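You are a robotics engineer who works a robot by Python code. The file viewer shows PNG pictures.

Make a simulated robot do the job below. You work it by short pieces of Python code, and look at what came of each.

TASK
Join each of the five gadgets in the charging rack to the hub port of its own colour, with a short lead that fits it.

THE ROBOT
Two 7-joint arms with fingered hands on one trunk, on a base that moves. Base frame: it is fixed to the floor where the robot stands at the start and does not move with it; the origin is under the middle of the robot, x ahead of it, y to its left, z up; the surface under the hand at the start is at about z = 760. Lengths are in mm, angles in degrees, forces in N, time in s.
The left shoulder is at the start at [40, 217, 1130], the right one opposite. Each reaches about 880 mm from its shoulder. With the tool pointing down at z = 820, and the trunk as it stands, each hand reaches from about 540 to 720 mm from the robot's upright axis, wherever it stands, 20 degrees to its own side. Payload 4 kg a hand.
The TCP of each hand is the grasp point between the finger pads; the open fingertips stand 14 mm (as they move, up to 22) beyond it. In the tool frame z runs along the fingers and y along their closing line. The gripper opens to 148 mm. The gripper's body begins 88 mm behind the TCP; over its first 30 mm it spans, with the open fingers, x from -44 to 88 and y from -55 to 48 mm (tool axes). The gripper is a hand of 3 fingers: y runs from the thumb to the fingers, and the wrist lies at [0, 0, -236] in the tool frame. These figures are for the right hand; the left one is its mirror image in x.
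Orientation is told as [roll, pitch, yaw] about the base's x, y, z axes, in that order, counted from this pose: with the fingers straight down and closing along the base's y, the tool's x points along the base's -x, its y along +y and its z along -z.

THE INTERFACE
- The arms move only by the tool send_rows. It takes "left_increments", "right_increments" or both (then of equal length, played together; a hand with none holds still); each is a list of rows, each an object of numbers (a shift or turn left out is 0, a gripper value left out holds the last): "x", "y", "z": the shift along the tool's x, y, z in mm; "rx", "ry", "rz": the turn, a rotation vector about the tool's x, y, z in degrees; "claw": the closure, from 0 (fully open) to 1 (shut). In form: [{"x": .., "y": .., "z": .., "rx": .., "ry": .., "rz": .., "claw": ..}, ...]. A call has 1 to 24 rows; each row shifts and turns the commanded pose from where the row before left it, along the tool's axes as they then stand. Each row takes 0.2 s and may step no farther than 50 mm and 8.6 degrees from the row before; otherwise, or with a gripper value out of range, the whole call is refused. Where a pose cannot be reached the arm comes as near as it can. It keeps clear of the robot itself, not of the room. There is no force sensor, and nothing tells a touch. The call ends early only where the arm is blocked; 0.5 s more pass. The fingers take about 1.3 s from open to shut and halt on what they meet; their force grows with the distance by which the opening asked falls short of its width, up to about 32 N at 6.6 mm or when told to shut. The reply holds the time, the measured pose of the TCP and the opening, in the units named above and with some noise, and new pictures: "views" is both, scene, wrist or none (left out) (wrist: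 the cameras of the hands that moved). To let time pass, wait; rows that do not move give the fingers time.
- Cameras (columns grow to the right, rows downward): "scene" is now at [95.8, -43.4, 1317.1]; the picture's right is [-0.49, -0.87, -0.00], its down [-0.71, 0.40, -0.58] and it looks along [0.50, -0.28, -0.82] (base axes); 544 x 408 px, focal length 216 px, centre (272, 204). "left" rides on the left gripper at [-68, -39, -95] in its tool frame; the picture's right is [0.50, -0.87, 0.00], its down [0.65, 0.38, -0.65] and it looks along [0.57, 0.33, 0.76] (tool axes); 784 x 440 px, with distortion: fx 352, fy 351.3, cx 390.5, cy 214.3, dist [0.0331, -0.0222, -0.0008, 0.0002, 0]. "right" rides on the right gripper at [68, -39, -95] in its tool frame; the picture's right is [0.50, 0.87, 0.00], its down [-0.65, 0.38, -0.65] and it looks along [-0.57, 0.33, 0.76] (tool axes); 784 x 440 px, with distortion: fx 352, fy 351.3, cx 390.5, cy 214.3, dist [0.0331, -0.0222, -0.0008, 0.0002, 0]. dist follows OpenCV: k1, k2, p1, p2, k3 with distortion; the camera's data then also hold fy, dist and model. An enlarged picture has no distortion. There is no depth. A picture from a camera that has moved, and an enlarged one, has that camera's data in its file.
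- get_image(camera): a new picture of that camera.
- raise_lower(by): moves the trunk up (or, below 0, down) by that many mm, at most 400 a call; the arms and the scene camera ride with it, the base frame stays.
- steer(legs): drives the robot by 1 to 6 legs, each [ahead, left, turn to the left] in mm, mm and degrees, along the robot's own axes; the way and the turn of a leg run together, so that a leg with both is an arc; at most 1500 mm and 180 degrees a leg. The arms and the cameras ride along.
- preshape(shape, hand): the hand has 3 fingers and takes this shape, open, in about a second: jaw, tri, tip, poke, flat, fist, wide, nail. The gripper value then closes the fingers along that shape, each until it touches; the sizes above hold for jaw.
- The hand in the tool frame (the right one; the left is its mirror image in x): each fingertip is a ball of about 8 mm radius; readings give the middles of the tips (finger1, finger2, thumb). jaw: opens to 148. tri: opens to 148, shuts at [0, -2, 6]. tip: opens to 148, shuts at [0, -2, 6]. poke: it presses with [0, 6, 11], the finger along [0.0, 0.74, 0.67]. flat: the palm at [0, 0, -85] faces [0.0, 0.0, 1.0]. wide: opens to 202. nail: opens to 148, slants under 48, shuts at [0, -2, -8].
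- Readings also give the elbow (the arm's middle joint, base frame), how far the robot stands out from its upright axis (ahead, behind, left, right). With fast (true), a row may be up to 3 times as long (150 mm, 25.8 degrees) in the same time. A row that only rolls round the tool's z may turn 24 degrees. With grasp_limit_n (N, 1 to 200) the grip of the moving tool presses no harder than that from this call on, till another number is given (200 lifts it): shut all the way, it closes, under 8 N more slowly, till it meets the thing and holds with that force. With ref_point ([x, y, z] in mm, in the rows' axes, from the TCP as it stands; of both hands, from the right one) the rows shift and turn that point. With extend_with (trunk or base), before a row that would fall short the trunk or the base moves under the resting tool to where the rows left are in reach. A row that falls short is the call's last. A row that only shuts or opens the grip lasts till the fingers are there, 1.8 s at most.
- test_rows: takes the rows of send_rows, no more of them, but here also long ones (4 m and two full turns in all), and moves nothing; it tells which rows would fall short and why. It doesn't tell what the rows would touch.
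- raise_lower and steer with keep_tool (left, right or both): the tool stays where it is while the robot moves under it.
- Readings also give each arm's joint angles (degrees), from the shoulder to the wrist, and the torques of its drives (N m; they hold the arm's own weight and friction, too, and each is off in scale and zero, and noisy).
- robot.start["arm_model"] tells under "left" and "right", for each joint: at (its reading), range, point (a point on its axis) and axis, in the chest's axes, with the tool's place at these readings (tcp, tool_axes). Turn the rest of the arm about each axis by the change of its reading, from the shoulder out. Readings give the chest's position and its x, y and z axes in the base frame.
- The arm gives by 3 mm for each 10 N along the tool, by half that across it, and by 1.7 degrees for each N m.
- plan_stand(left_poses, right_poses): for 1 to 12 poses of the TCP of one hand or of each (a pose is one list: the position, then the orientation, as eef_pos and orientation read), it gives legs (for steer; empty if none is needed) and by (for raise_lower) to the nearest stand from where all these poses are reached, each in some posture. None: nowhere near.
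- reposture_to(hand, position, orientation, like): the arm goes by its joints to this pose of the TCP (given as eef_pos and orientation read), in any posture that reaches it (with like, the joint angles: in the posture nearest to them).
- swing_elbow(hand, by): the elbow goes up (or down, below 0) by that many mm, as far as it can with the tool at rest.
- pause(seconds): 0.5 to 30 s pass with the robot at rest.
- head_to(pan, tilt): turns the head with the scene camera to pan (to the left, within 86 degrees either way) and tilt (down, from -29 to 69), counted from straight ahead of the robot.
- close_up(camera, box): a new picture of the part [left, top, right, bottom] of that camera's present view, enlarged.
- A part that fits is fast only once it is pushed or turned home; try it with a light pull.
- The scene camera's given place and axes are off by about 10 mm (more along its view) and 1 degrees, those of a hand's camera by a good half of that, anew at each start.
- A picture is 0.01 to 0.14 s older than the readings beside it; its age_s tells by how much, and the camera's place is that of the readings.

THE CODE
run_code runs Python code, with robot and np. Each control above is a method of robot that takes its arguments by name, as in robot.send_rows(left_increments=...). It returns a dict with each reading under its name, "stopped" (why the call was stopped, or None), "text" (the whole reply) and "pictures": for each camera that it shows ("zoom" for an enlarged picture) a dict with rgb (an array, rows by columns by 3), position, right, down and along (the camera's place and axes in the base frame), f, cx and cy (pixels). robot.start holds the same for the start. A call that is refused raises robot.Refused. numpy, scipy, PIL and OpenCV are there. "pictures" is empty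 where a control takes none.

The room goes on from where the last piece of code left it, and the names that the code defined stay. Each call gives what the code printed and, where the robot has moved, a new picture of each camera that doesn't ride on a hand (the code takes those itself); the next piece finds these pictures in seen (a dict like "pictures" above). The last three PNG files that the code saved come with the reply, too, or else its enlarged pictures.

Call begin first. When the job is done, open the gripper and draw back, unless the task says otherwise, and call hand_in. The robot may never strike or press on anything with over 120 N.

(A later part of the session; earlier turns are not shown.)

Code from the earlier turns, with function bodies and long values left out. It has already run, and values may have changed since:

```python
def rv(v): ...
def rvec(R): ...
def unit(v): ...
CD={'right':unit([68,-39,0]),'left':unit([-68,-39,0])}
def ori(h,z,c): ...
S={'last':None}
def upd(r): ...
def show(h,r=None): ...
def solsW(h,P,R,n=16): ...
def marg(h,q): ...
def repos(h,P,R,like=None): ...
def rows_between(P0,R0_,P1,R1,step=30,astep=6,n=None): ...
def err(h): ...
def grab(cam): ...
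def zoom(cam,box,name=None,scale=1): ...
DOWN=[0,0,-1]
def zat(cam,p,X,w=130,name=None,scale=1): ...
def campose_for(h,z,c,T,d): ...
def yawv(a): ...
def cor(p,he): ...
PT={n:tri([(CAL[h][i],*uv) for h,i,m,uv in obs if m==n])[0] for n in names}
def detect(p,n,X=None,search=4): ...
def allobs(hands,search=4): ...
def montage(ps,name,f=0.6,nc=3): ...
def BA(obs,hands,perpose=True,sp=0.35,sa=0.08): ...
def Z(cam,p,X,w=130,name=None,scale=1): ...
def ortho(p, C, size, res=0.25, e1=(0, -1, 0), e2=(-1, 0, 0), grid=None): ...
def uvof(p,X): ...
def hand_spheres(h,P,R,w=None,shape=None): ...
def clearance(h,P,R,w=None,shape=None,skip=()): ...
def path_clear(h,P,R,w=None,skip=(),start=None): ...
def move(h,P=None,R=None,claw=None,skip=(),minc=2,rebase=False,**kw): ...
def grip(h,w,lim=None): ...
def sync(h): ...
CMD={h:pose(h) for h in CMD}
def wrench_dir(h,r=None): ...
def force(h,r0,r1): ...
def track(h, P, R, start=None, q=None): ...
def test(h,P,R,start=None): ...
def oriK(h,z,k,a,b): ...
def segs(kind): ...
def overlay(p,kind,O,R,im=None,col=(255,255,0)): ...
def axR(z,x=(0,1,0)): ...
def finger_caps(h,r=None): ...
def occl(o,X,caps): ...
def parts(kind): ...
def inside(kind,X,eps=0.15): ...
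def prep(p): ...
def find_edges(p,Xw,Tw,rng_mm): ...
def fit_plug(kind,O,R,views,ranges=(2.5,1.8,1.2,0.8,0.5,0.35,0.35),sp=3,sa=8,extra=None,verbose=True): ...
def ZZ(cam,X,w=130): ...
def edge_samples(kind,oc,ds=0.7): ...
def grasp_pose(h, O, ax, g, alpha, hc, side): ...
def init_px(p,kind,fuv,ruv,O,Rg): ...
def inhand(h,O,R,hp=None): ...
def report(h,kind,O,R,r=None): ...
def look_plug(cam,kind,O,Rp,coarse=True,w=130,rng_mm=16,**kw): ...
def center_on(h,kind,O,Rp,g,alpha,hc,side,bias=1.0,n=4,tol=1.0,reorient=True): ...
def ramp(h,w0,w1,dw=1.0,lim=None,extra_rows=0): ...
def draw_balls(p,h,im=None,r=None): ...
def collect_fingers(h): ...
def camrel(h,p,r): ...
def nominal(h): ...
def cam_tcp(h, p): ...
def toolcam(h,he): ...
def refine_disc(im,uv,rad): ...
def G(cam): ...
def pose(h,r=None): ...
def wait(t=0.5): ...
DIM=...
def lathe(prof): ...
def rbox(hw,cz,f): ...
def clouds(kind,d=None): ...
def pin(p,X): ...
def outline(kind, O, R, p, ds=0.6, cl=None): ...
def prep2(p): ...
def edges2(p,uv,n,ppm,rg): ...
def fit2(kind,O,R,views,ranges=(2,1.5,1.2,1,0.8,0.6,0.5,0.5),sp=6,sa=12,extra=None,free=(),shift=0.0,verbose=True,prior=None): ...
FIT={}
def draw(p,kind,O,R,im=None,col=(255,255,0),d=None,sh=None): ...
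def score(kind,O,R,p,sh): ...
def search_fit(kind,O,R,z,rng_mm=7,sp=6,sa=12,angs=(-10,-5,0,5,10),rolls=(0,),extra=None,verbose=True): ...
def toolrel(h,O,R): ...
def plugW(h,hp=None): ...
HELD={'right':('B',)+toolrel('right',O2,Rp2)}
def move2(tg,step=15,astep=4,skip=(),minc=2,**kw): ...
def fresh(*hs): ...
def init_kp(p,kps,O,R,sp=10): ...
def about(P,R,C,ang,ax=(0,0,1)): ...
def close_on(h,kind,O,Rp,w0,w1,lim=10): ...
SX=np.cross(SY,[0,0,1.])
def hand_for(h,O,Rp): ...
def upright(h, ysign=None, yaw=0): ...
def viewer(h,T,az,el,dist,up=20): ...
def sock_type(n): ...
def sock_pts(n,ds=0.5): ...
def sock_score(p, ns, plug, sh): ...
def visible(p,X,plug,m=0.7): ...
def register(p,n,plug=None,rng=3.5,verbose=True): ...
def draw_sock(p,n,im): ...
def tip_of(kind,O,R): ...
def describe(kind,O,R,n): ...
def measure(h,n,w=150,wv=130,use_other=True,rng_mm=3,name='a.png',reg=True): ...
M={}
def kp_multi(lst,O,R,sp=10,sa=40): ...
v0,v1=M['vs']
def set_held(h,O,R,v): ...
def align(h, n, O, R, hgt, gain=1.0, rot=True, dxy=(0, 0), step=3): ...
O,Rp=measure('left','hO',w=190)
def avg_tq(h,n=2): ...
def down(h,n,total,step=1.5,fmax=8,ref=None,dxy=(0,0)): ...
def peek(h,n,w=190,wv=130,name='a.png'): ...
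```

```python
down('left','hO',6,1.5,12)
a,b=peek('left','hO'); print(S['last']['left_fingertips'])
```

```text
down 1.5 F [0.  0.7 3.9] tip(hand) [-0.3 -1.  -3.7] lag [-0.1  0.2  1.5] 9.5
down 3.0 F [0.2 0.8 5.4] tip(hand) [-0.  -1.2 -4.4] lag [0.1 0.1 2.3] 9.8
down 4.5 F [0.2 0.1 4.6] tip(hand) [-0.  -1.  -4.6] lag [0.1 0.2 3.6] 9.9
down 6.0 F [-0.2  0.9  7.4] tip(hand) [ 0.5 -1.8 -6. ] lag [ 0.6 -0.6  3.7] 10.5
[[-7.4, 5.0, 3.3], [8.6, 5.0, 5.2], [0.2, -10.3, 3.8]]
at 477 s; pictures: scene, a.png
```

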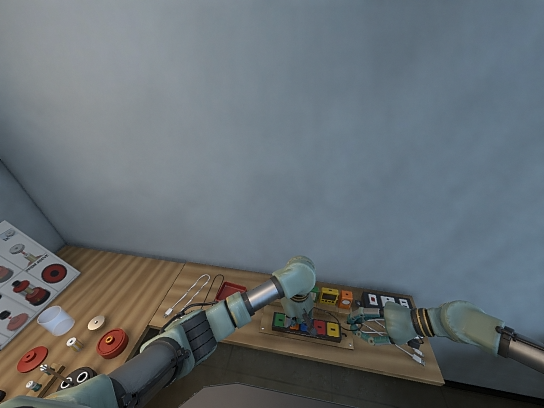

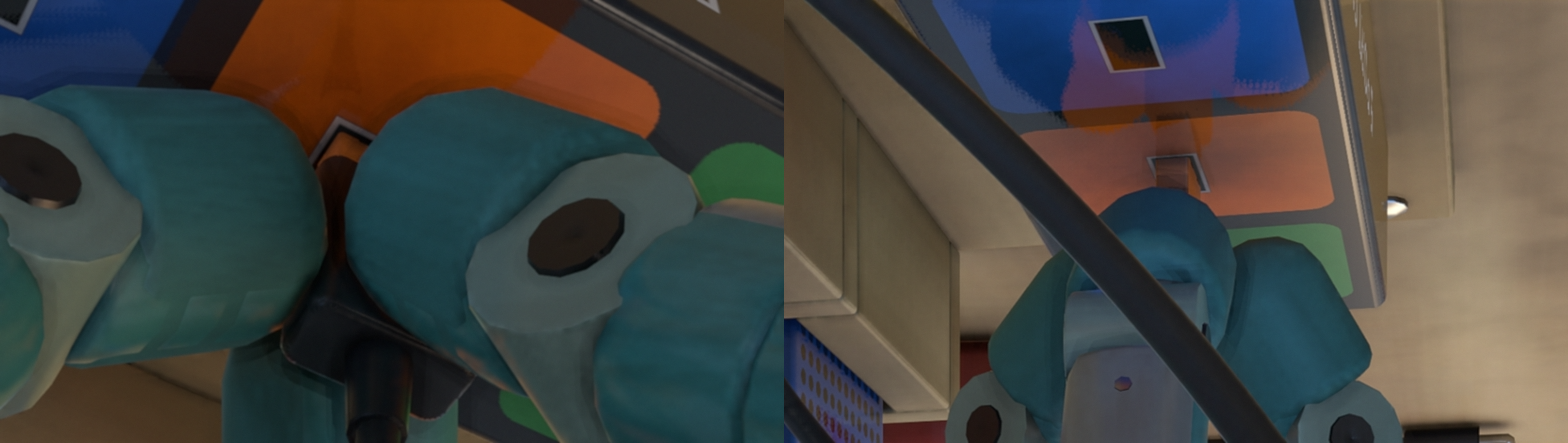

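```python
def depth(h,n,w=190,show_=None):
    kind=HELD[h][0]; G(h); O,R=plugW(h); v=ZZ(h,O-R[:,2]*10,w); O,R=plugW(h)
    v=register(v,n,(kind,O,R),rng=2.5,verbose=False); best=[]
    for dz in np.arange(-3,13,0.25):
        Oc=PT[n]+[0,0,dz]; best.append((score(kind,Oc,R,v,np.array([[0,0],[3,0],[-3,0.]])).max(),dz))
    dz=max(best)[1]
    ex=lambda On,Rn:np.r_[(On-PT[n])[:2]/0.15,Rn[:2,2]/0.02]
    O2,R2=fit2(kind,PT[n]+[0,0,dz],R,[v],ranges=(0.8,0.6,0.5),sp=1.5,sa=3,extra=ex,verbose=False)
    print('front face over the top: %.2f'%(O2[2]-PT[n][2]),'scan',dz,FIT['good'],'reg',v['regq'],'in hand z',(pose(h)[1].T@(O2-v['reg']-pose(h)[0]))[2].round(1))
    return draw_sock(v,n,draw(v,kind,O2,R2))
i1=depth('left','hO')
down('left','hO',4.5,1.5,13); i2=depth('left','hO')
b=ZZ('right',PT['hO']+[0,0,8]); montage([i1,i2,b],'a.png',1,2)
```

```text
front face over the top: 10.79 scan 11.0 [(6, 73)] reg (np.float64(0.0), 0) in hand z 13.6
down 1.5 F [0.1 1.  8.2] tip(hand) [-0.1 -1.8 -6.7] lag [ 0.1 -0.6  4.5] 10.6
down 3.0 F [-0.3  0.6 10.1] tip(hand) [ 0.2 -1.7 -7.2] lag [ 0.3 -0.5  5.5] 10.5
down 4.5 F [-0.6  2.1 12.4] tip(hand) [ 0.2 -1.  -9. ] lag [0.4 0.2 5.2] 10.7
front face over the top: 6.90 scan 7.25 [(7, 72)] reg (np.float64(0.0), 0) in hand z 14.6
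at 481 s; pictures: scene, a.png
```

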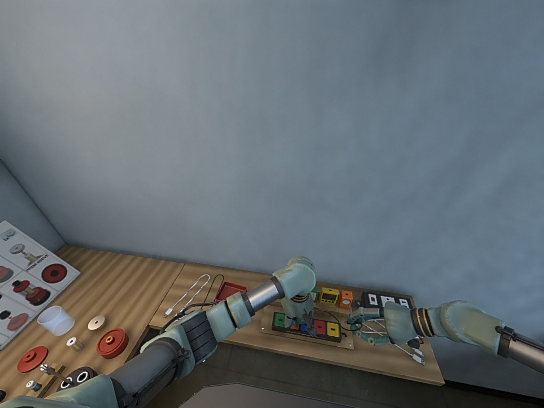

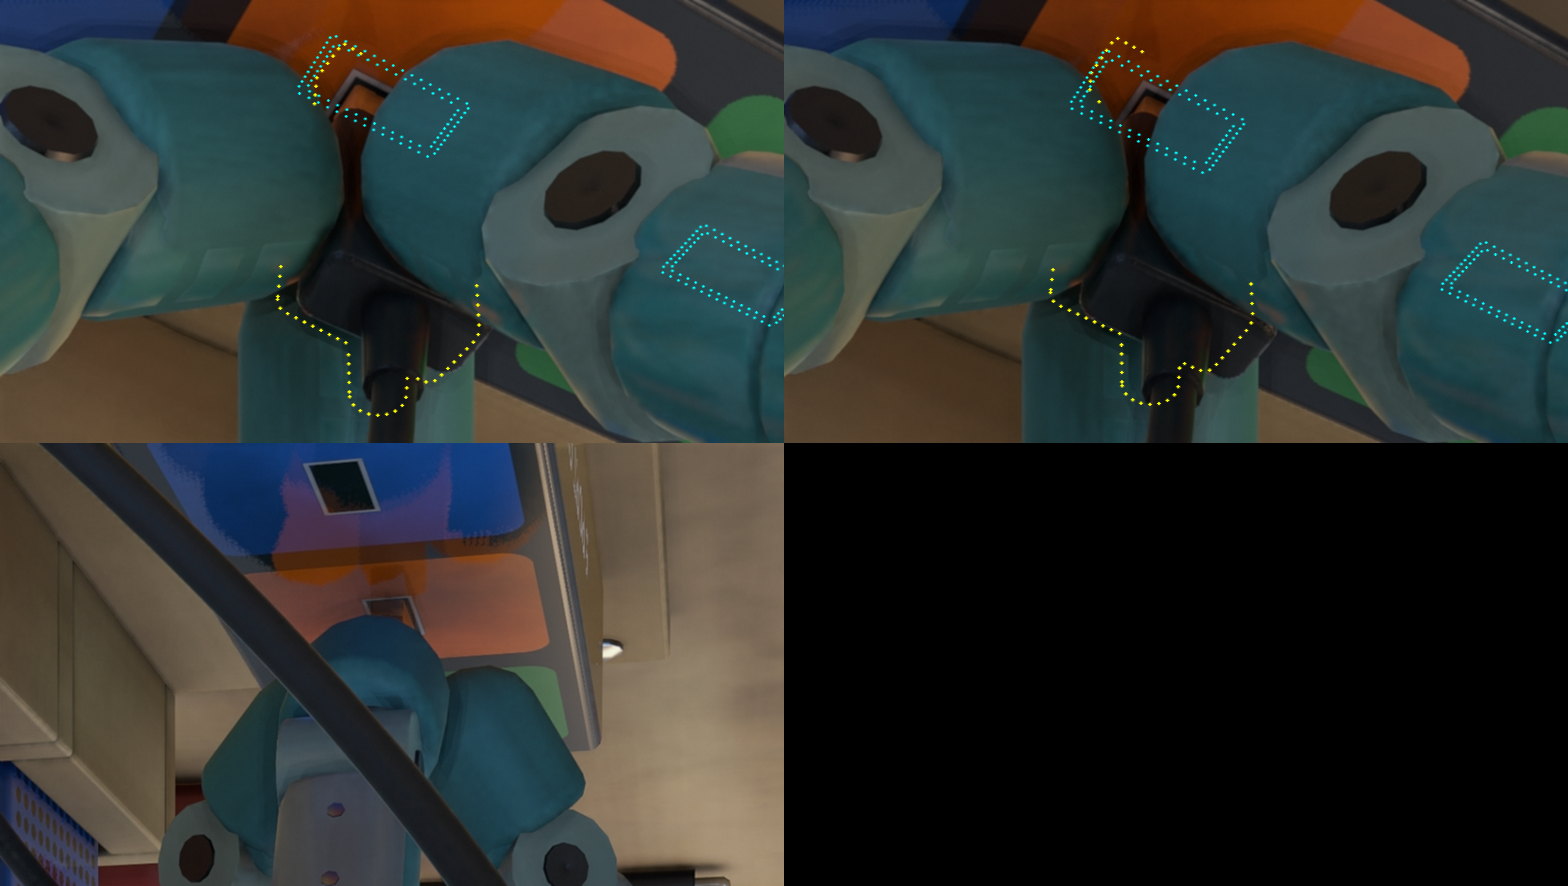

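```python
r=grip('left',0,20); wait(0.5); print(S['last']['left_fingertips'])
ims=[]
def pk(h,n,w=130): return ZZ(h,PT[n]+[0,0,8],w)['rgb']
ims.append(pk('left','hO'))
for i in range(3):
    ok=down('left','hO',2,1,24); ims.append(pk('left','hO')); print(S['last']['left_fingertips'])
    if not ok: break
montage(ims,'a.png',1,2)
```

```text
[[-7.0, 3.5, 4.8], [8.7, 5.1, 3.5], [0.2, -10.3, 3.8]]
down 1.0 F [-1.   0.8 12. ] tip(hand) [-0.1 -1.5 -9.4] lag [ 0.  -0.2  5.8] 10.6
down 2.0 F [-1.2  1.6 14.9] tip(hand) [ 1.6 -1.4 -8.9] lag [ 1.7 -0.1  7.3] 10.8
[[-7.0, 3.5, 4.8], [9.2, 4.1, 4.5], [0.2, -10.3, 3.8]]
down 1.0 F [-1.1  0.6 10.3] tip(hand) [ 0.4 -1.5 -9.9] lag [ 0.5 -0.3  7.3] 10.6
down 2.0 F [-0.1  0.6 11.1] tip(hand) [ -0.3  -2.4 -11.7] lag [-0.2 -1.2  6.5] 10.6
[[-7.0, 3.5, 4.8], [9.2, 4.1, 4.5], [0.2, -10.3, 3.8]]
down 1.0 F [-1.9  1.3 12.8] tip(hand) [ -0.1  -2.1 -12.1] lag [-0.  -0.9  7.1] 11.0
down 2.0 F [-0.4  1.1 12.7] tip(hand) [  0.7  -0.9 -13.4] lag [0.7 0.3 6.8] 11.1
[[-7.0, 3.5, 4.8], [9.2, 4.1, 4.5], [0.2, -10.3, 3.8]]
at 490 s; pictures: scene, a.png
```

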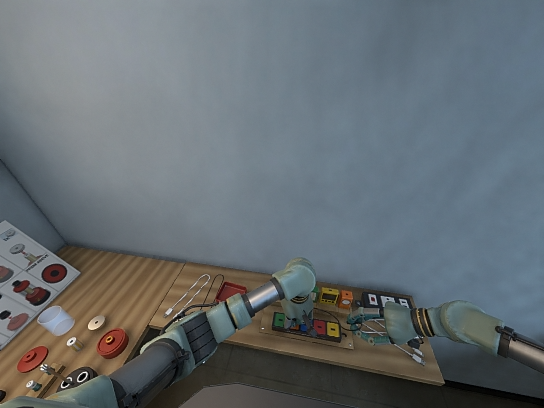

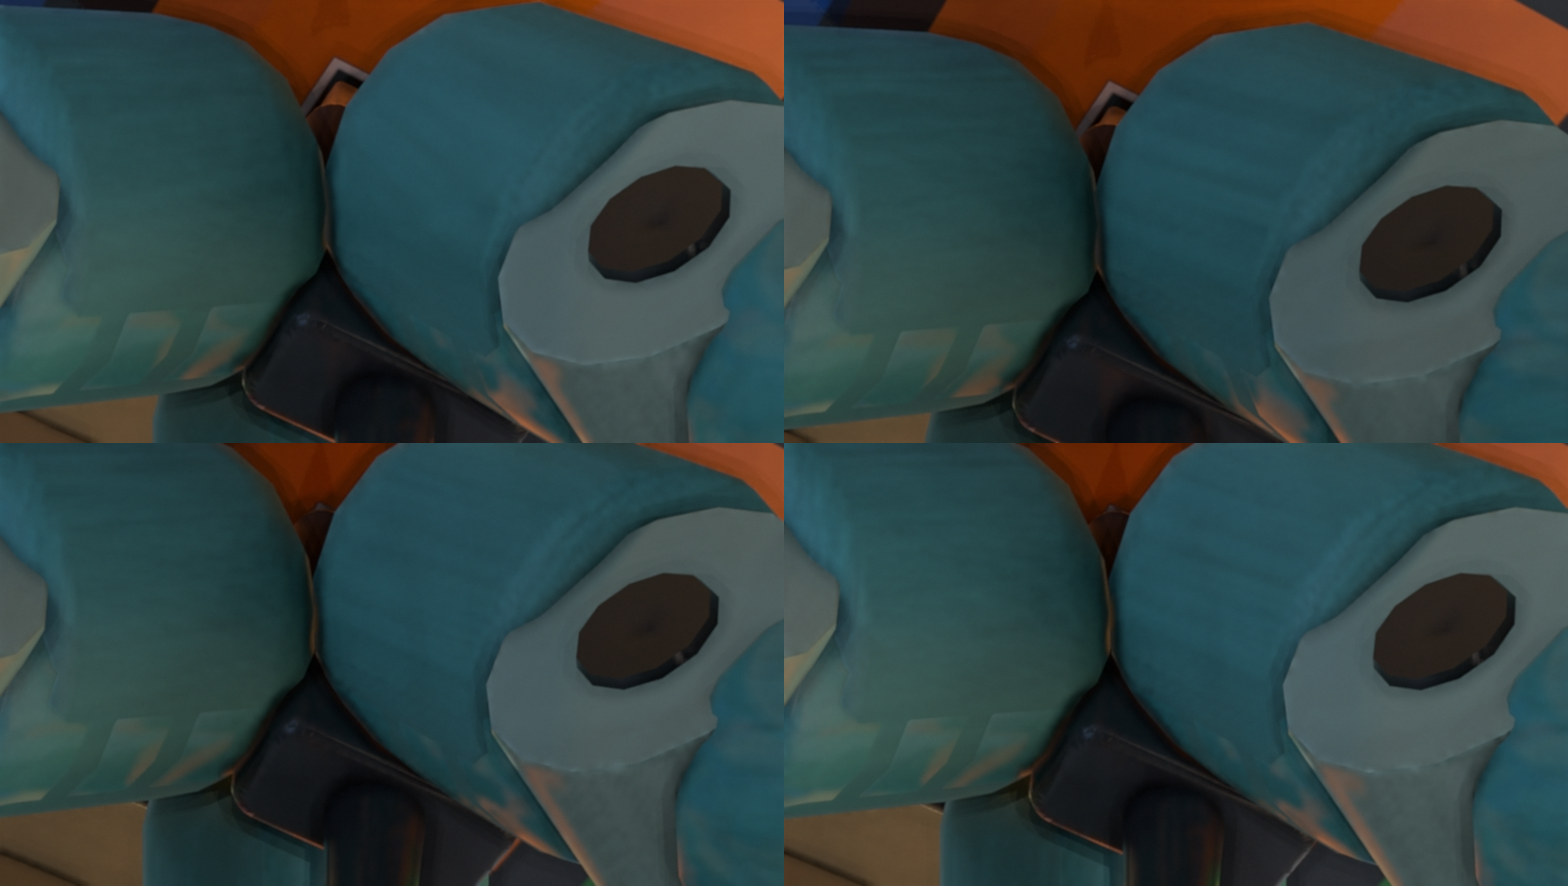

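```python
down('left','hO',2,1,20); i0=pk('left','hO')
SK=('hub','rack','gO','gY','gG','gR','gB')
for d in [5,3,1.5,1.5]:
    move('left',CMD['left'][0]+[0,0,d],skip=SK); r=avg_tq('left',2); F=force('left',M['ref'],r); print(d,F.round(1))
    if F[2]<-3: break
i1=pk('left','hO')
move('left',CMD['left'][0]+[0,0,-1.5],skip=SK)
r=ramp('left',10,26,2); wait(0.5); print(S['last']['left_fingertips'])
a,b=peek('left','hO')
montage([i0,i1,a,b],'a.png',1,2)
```

```text
down 1.0 F [-1.   1.6 15.5] tip(hand) [  0.9  -1.  -13.7] lag [1.  0.2 7.5] 11.5
down 2.0 F [-1.9  3.3 17.6] tip(hand) [  0.   -1.4 -13.6] lag [ 0.1 -0.2  8.6] 11.5
5 [1.  0.3 7.5]
3 [1.5 0.6 4.2]
1.5 [3.3 0.3 0.5]
1.5 [ 1.6  0.3 -3.6]
[[-18.3, 9.0, 5.6], [17.3, 10.5, 5.5], [0.0, -21.2, 6.4]]
at 504 s; pictures: scene, a.png
```

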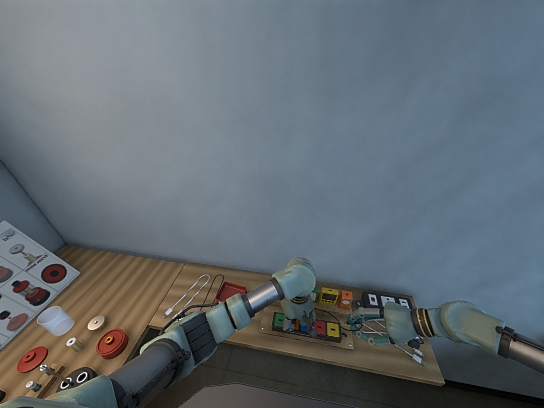

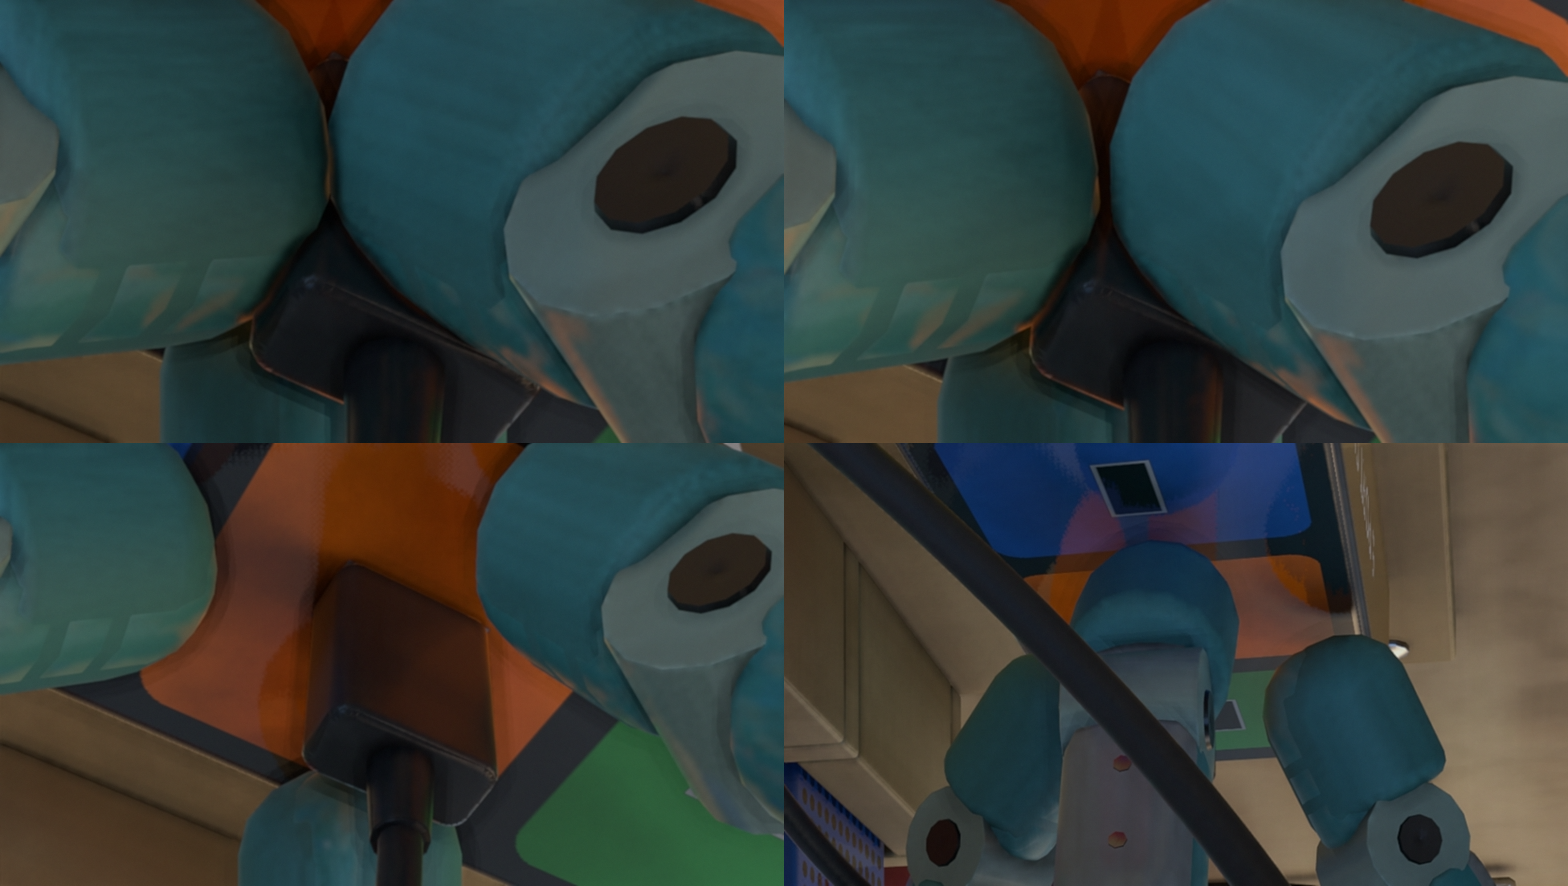

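```python
r=ramp('left',26,42,4); a=G('left')
r=move('left',CMD['left'][0]+[-4,3,30],step=6,skip=SK); b=G('left')
r=move('left',CMD['left'][0]+[-10,8,60],step=10,skip=SK); c=G('left'); d=ZZ('right',PT['hO']+[0,0,12],160)
montage([a,b,c,d],'a.png',1,2)
```

```text
at 509 s; pictures: scene, a.png
```

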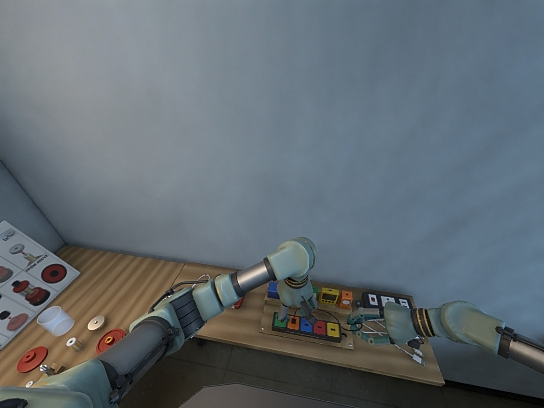

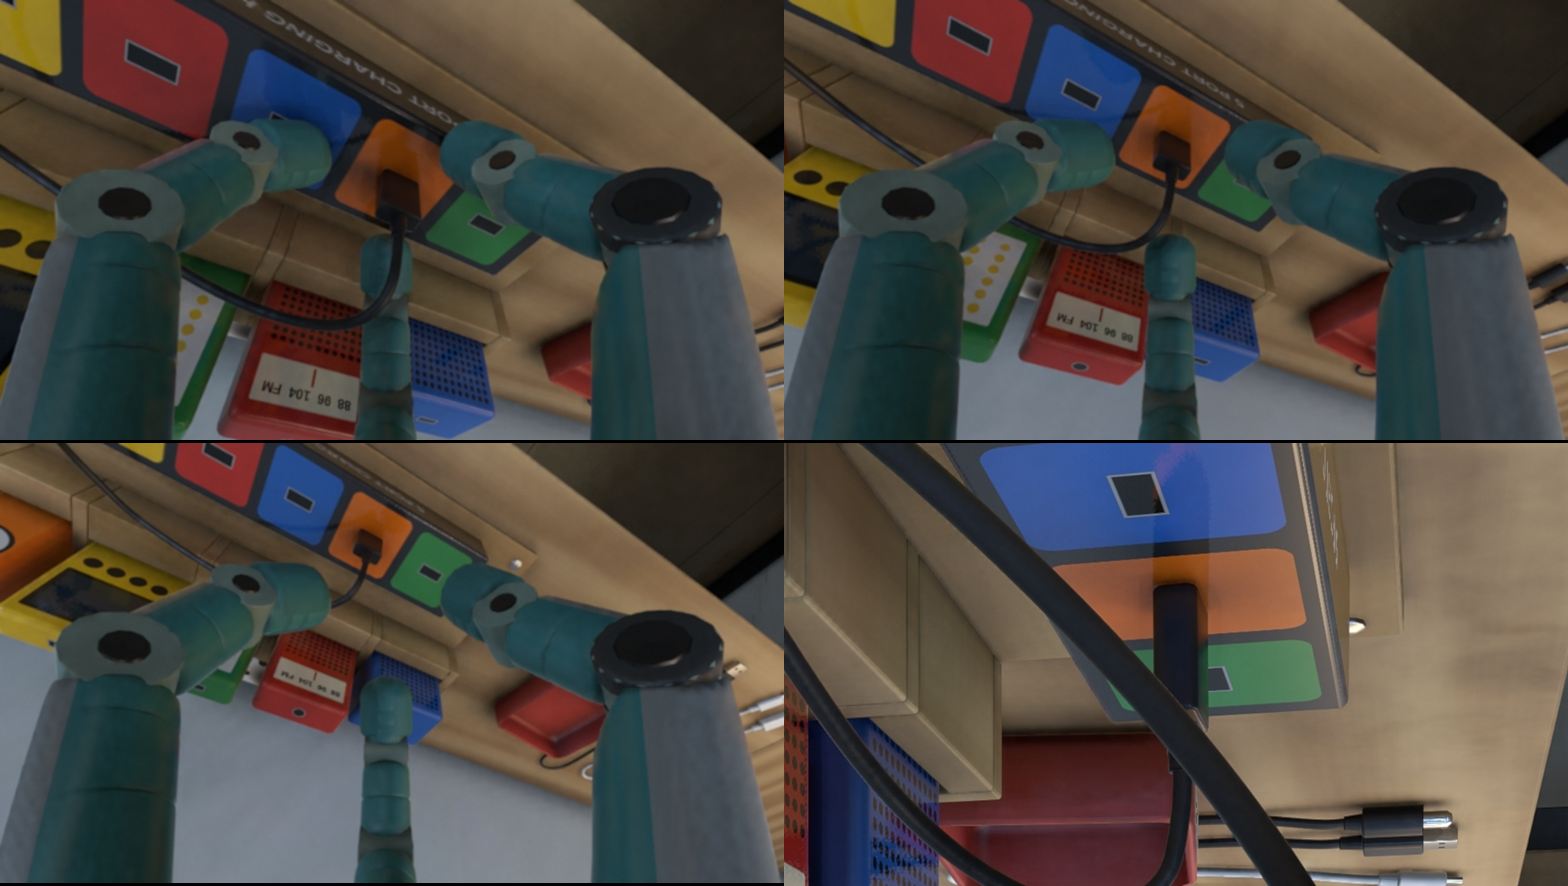

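```python
fresh()
def uprightB(h,caz):
    # hand pose that stands a round plug upright with the camera at azimuth caz
    k,o,Rr=HELD[h]; a=Rr[:,2]; c=unit(CD[h]-a*(CD[h]@a)); A=np.stack([c,np.cross(a,c),a],1); z=np.array([0,0,-1.]); cw=yawv(caz)
    return np.stack([cw,np.cross(z,cw),z],1)@A.T@Rr
Pv,Rv=viewer('left',PT['gO'],115,16,270,up=10); print(Pv,track('left',Pv,Rv))
r=move('left',[450,30,960],step=20); r=move('left',Pv+[-15,30,20],Rv,claw=0.2); show('left')
Rp=uprightB('right',235); P,R=hand_for('right',PT['gO']+[0,0,35],Rp); print(P,R[:,2],track('right',P,R))
r=move('right',[450,-170,935],step=10); r=move('right',P,R,step=10,astep=4); show('right')
r=move('left',Pv); wait(1)
O,Rp=plugW('right')
montage([G('left'),G('right'),draw(ZZ('left',O),'B',O,Rp),draw(ZZ('right',O,170),'B',O,Rp)],'a.png',1,2)
```

```text
[494.02 -34.67 920.99] (array([ 36.,  21., -54., 101.,  69., -73., -49.]), 27)
left P [477.9  -5.4 941.3] z [ 0.29 -0.62 -0.73] c [-0.31  0.66 -0.69] w 118.2 q [ 30  23 -44 110  73 -84 -48] stop None
[ 553.3  -162.36  918.91] [-0.07  0.17 -0.98] (array([  83.,   28., -110.,   73.,  122.,  -74.,  -54.]), 37)
right P [ 554.3 -162.1  915.4] z [-0.07  0.16 -0.98] c [-0.57 -0.82 -0.09] w 6.2 q [  82   29 -107   74  120  -76  -53] stop None
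at 520 s; pictures: scene, a.png
```

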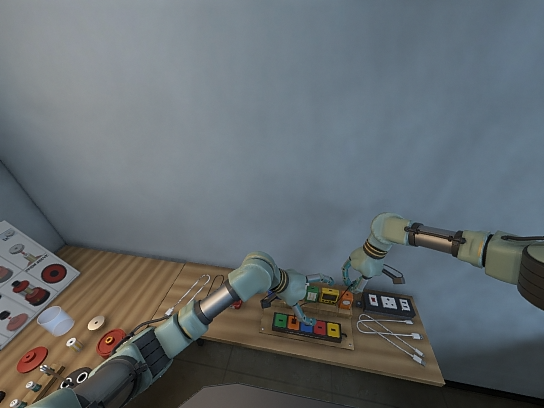

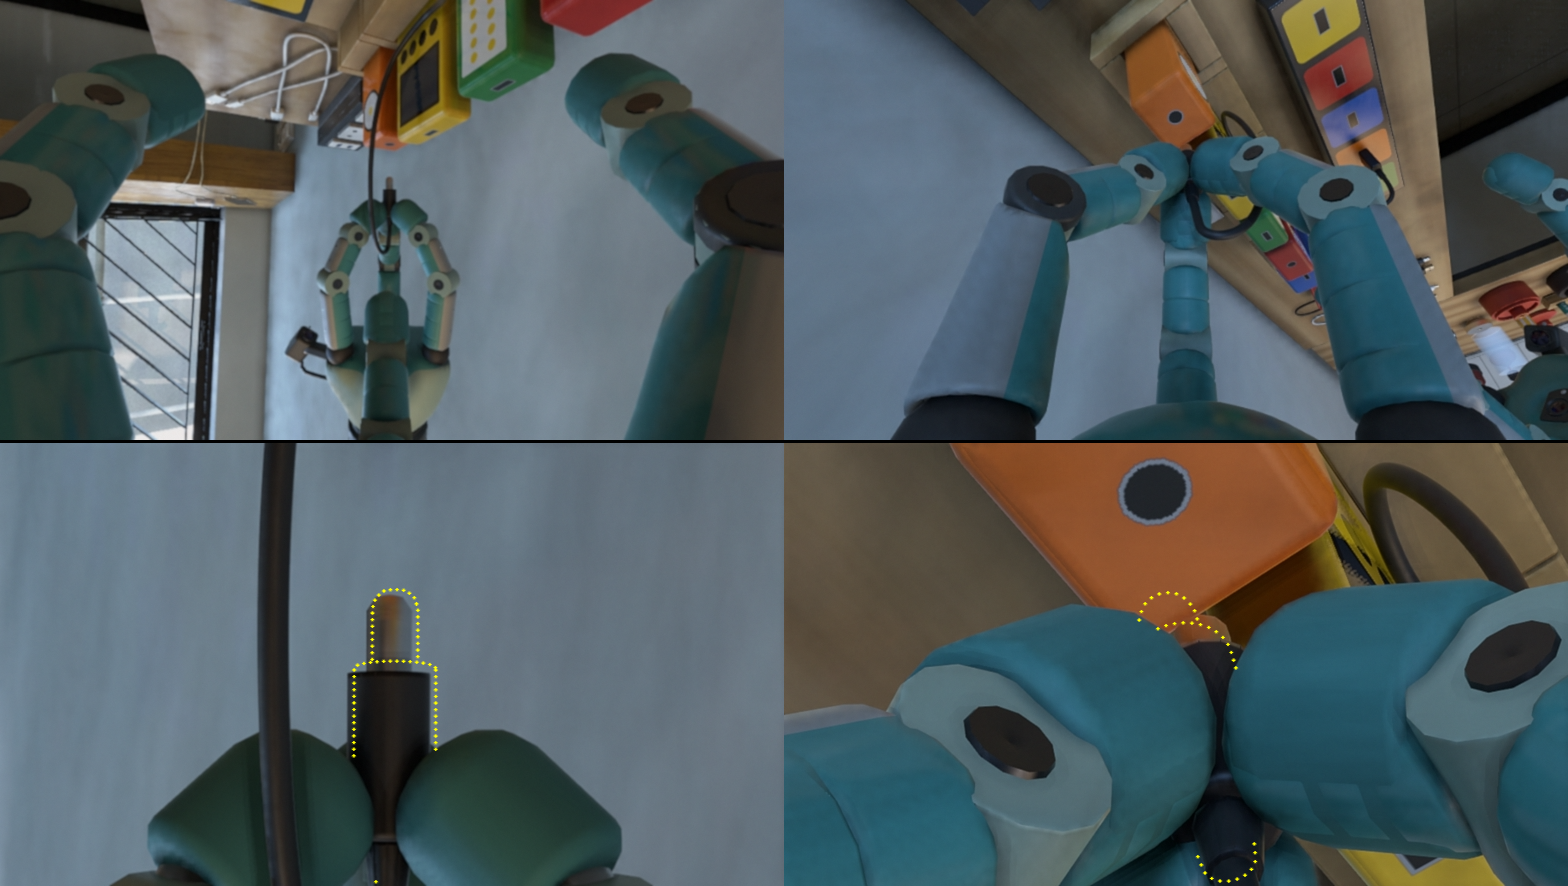

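```python
HELD['right']=('B',np.array([0,0,21.5]),np.eye(3))
O,Rp=measure('right','gO',w=200,name='b.png')
r=align('right','gO',O,Rp,7); wait(0.8)
O,Rp=measure('right','gO',w=170); print(HELD['right'][1],HELD['right'][2][:,2])
```

```text
reg gO [1.52 0.84] score 90.0 n 48
reg gO [ 0.04 -1.37] score 39.9 n 48
fit [(21, 43), (80, 82)] O [ 552.14 -159.16  895.86] axis [-0.04  0.09 -0.99] x [-0.9  -0.43  0.  ]
tip-socket [-0.36  0.89 24.3 ] lean(x,y) [-2.4  5.1] yaw 
sd [0.06 0.11 0.05 0.4  0.3  5.67]
reg gO [0.15 0.37] score 90.0 n 42
reg gO [-0.09 -1.37] score 37.6 n 48
fit [(23, 40), (75, 77)] O [ 552.19 -159.05  879.23] axis [-0.01  0.01 -1.  ] x [-0.9  -0.44  0.  ]
tip-socket [0.03 0.27 7.62] lean(x,y) [-0.3  0.5] yaw 
sd [0.06 0.09 0.05 0.39 0.34 5.46]
[ 0.63  0.82 21.18] [ 0.01 -0.07  1.  ]
at 522 s; pictures: scene, b.png, a.png
```

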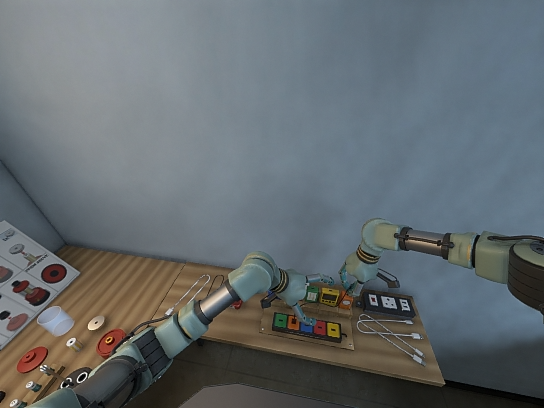

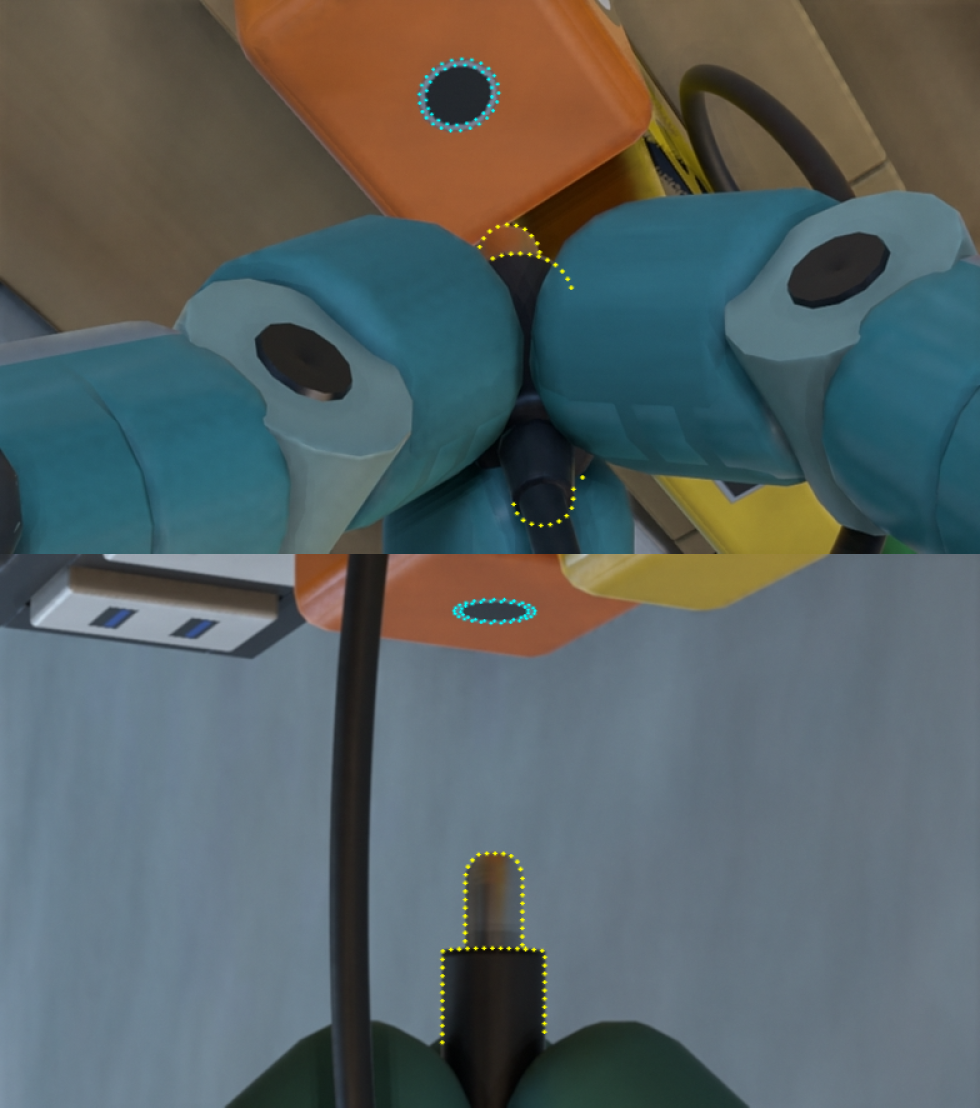

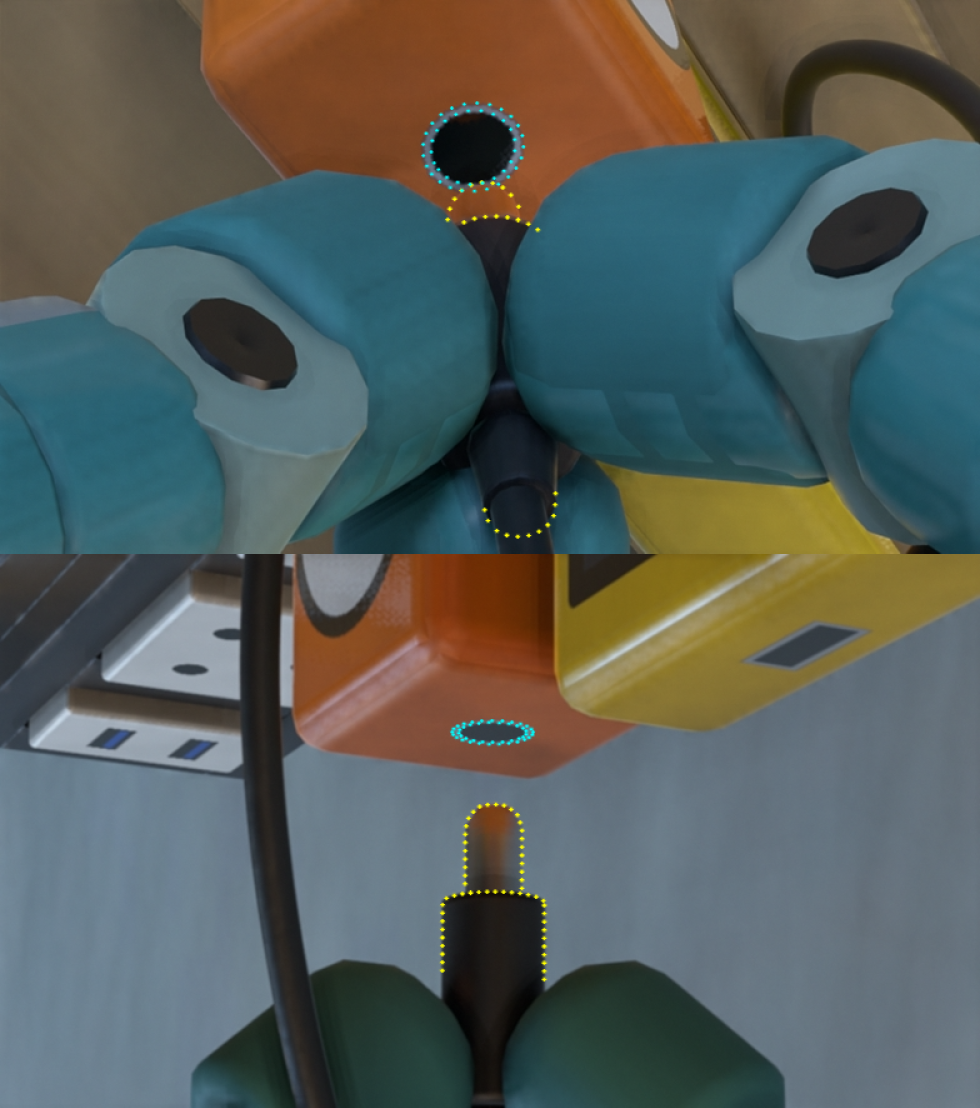

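```python
r=align('right','gO',O,Rp,2,rot=False); r=grip('right',0,18); M['ref']=avg_tq('right',3)
ims=[]
for i in range(4):
    ok=down('right','gO',4,2,20); ims.append(ZZ('left',PT['gO']+[0,0,8])['rgb'])
    if not ok: break
montage(ims,'a.png',1,2)
```

```text
down 2.0 F [ 0.1 -0.4  0.9] tip(hand) [ 0.1  0.8 -0.5] lag [ 1.5  0.5 -2. ] 6.3
down 4.0 F [-0.2 -0.6  2.1] tip(hand) [ 0.6  1.1 -1.5] lag [ 2.   0.8 -1. ] 6.0
down 2.0 F [-0.2 -0.7  4.2] tip(hand) [ 0.3  1.3 -3.3] lag [ 1.7  1.1 -0.8] 6.0
down 4.0 F [ 0.2 -0.2  5.2] tip(hand) [-1.1 -0.1 -5.2] lag [ 0.3 -0.3 -0.7] 6.1
down 2.0 F [-0.5 -1.2  8.4] tip(hand) [-0.1  0.3 -5.3] lag [1.3 0.1 1.2] 6.3
down 4.0 F [-0.6 -1.2 10.6] tip(hand) [ 0.6  0.3 -5.9] lag [1.9 0.  2.6] 6.1
down 2.0 F [-0.  -1.5  8.3] tip(hand) [ 0.3 -0.1 -8.8] lag [ 1.6 -0.3  1.7] 6.1
down 4.0 F [-1.  -1.2  8.9] tip(hand) [-0.7  1.  -9.5] lag [0.7 0.7 3. ] 6.1
at 534 s; pictures: scene, a.png
```

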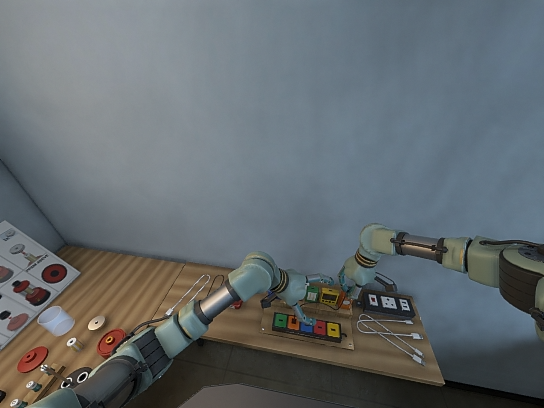

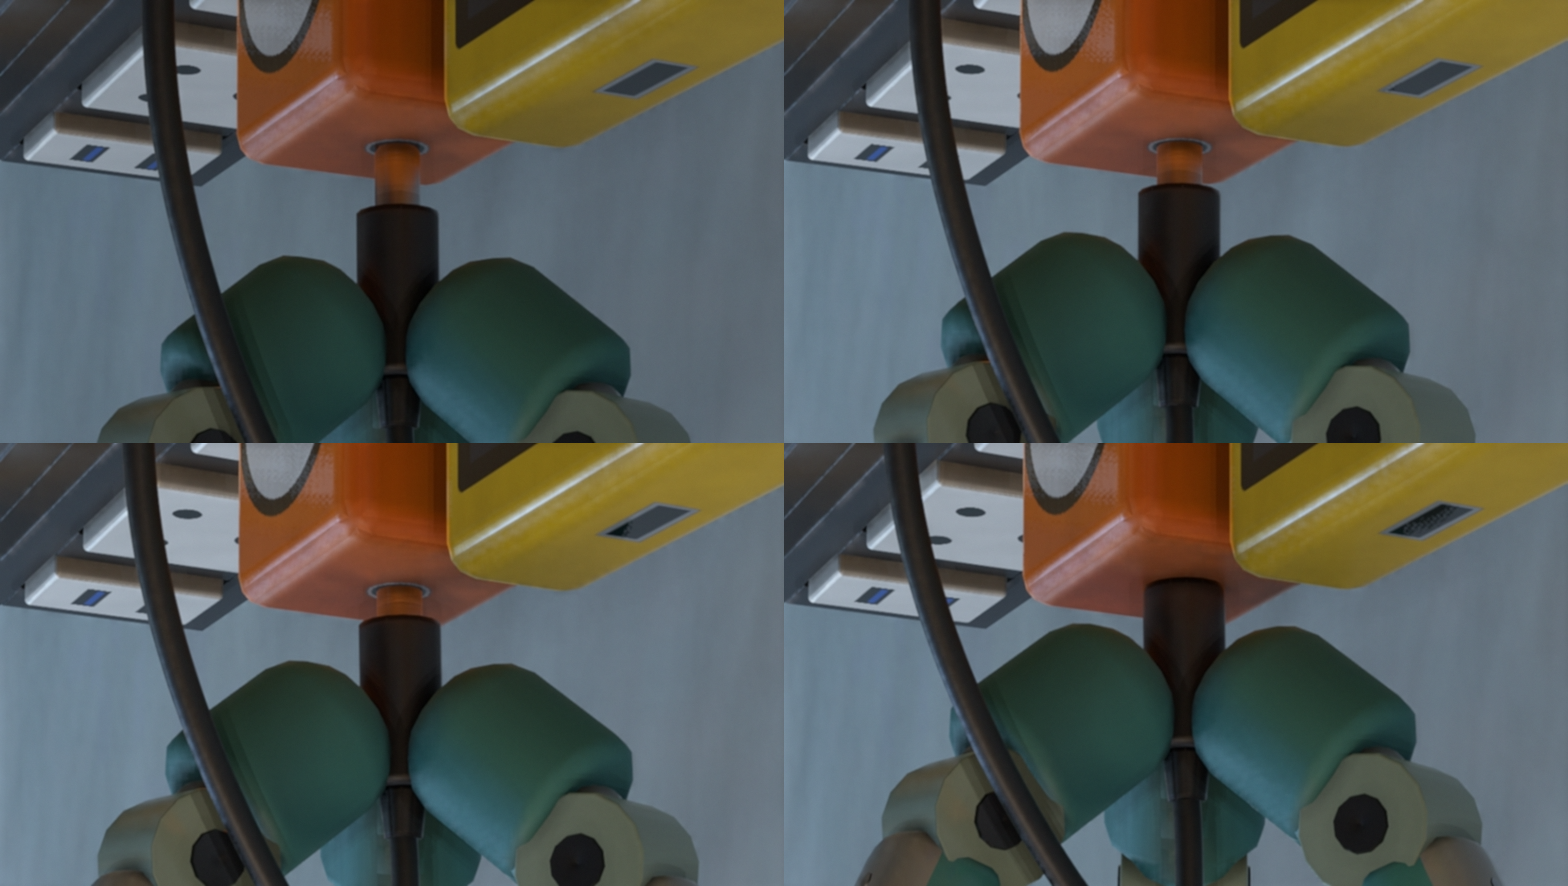

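```python
down('right','gO',2,2,20)
move('right',CMD['right'][0]+[0,0,5],skip=SK); print(force('right',M['ref'],avg_tq('right',2)))
r=ramp('right',6,30,3); wait(0.5); a=ZZ('left',PT['gO']+[0,0,20],200)
r=move('right',CMD['right'][0]+[0,-3,30],step=6,skip=SK); r=ramp('right',30,42,4)
r=move('right',CMD['right'][0]+[-5,-10,60],step=10,skip=SK); b=ZZ('left',PT['gO']+[0,0,20],200)
r=move('right',[470,-300,1030],step=25)
r=move('left',[450,60,1010],ori('left',[-0.2,-0.3,-1],yawv(160))); c=G('left')
r=move('left',[440,300,1000],ori('left',DOWN,yawv(170)))
d=zoom('scene',[220,240,390,368])
montage([a,b,c,d],'a.png',1,2)
```

```text
down 2.0 F [-1.  -1.  12.3] tip(hand) [  0.1   1.5 -11.1] lag [1.4 1.2 3.4] 6.1
[ 0.62 -0.07  3.17]
at 552 s; pictures: scene, a.png
```

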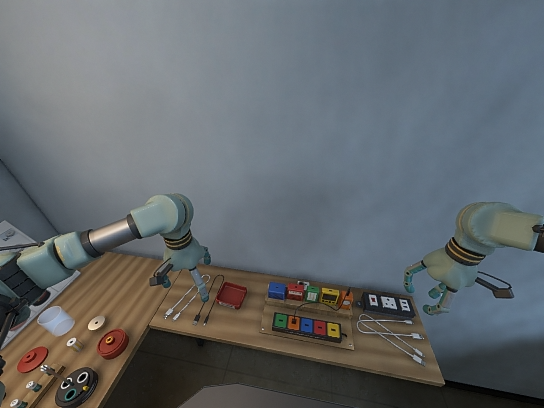

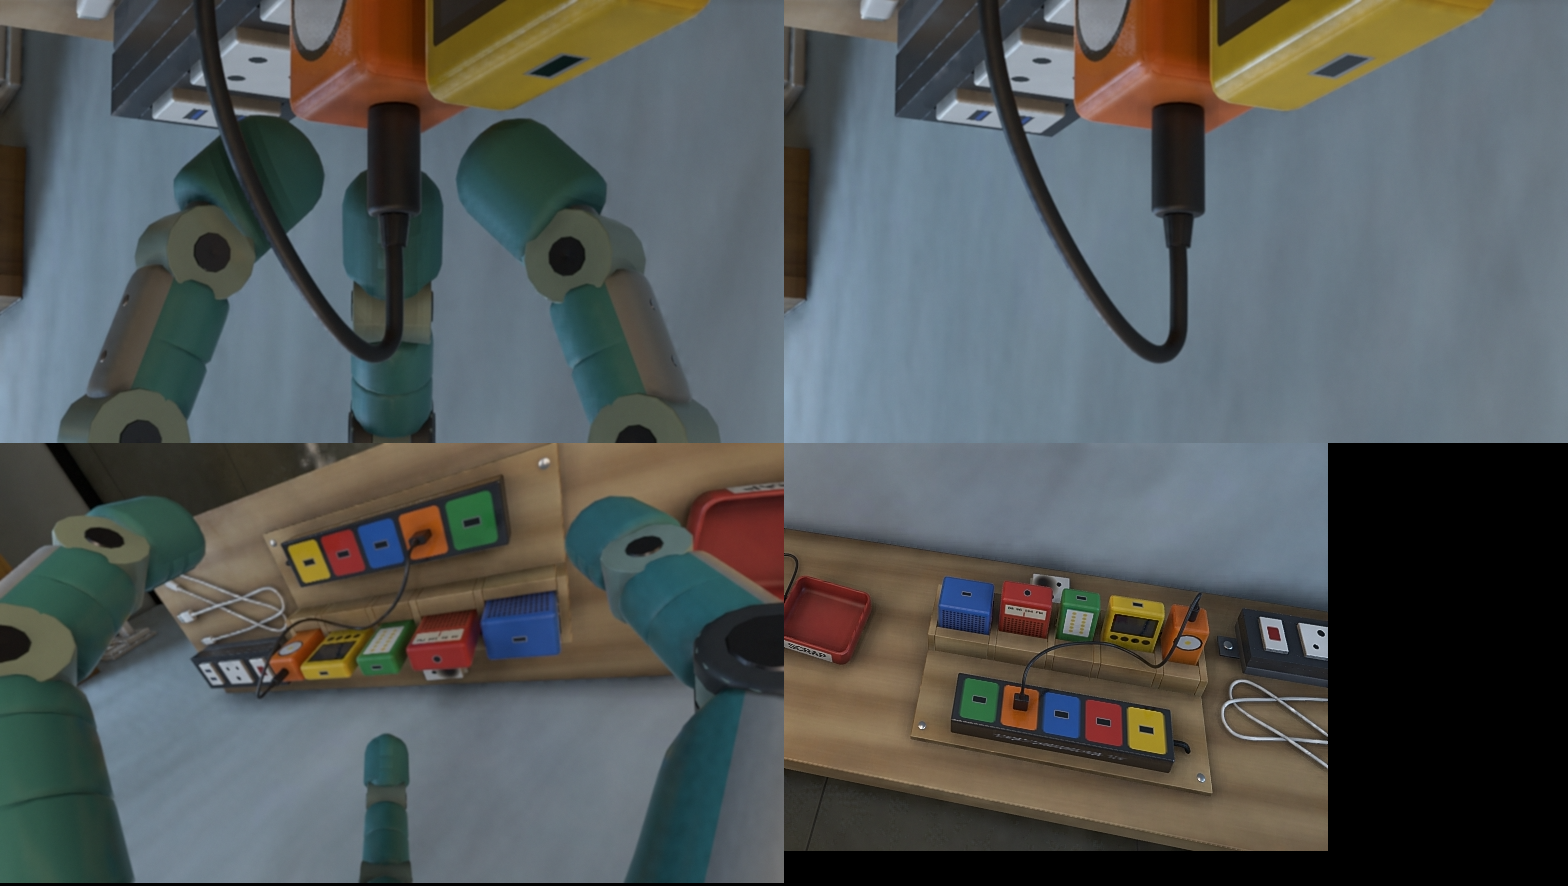

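```python
def flatR(az): 
    z=yawv(az); y=np.array([0,0,1.]); return np.stack([np.cross(y,z),y,z],1)
def pick_pose(h,O,Rp,saz,caz_off,z):
    # single finger on the side saz; camera caz_off (+-60 or 180) from it
    kind='A'; C=O-Rp[:,2]*10.5; P=C-yawv(saz)*3.5; P[2]=z; return P,ori(h,DOWN,yawv(saz+caz_off))
def fit_flat(h,kind,O,Rp,w=200,rng=4):
    z=ZZ(h,O-Rp[:,2]*6,w); zc=762+(3.6 if kind!='C' else 3.0)
    ex=lambda On,Rn:np.r_[(On[2]-zc)/0.4,Rn[2,0]/0.01,Rn[2,2]/0.01]
    O,Rp=search_fit(kind,O,Rp,z,rng_mm=rng,angs=(-4,0,4),extra=ex); return z,O,Rp
upd(robot.preshape(shape='nail',hand='left')); grip('left',36,5)
fresh()
O=np.array([433.5,443.8,765.6]); Rp=flatR(162)
P,R=pick_pose('left',O,Rp,72,60,790); print(track('left',P,R))
r=move('left',P+[0,0,60],R); r=move('left',P); wait(0.5); show('left')
z,O,Rp=fit_flat('left','A',O,Rp)
montage([draw(z,'A',O,Rp),z['full']],'a.png',1,2)
```

```text
(array([ 29.,  50., -44.,  77.,  84., -92., -65.]), 34)
left P [443.  437.5 788.9] z [-0. -0. -1.] c [-0.68  0.74 -0.  ] w 37.0 q [ 29  50 -44  78  85 -92 -64] stop None
fit [(158, 190)] O [432.51 443.54 765.84] axis [-0.95  0.32 -0.  ] x [-0.32 -0.95 -0.  ]
at 559 s; pictures: scene, a.png
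```

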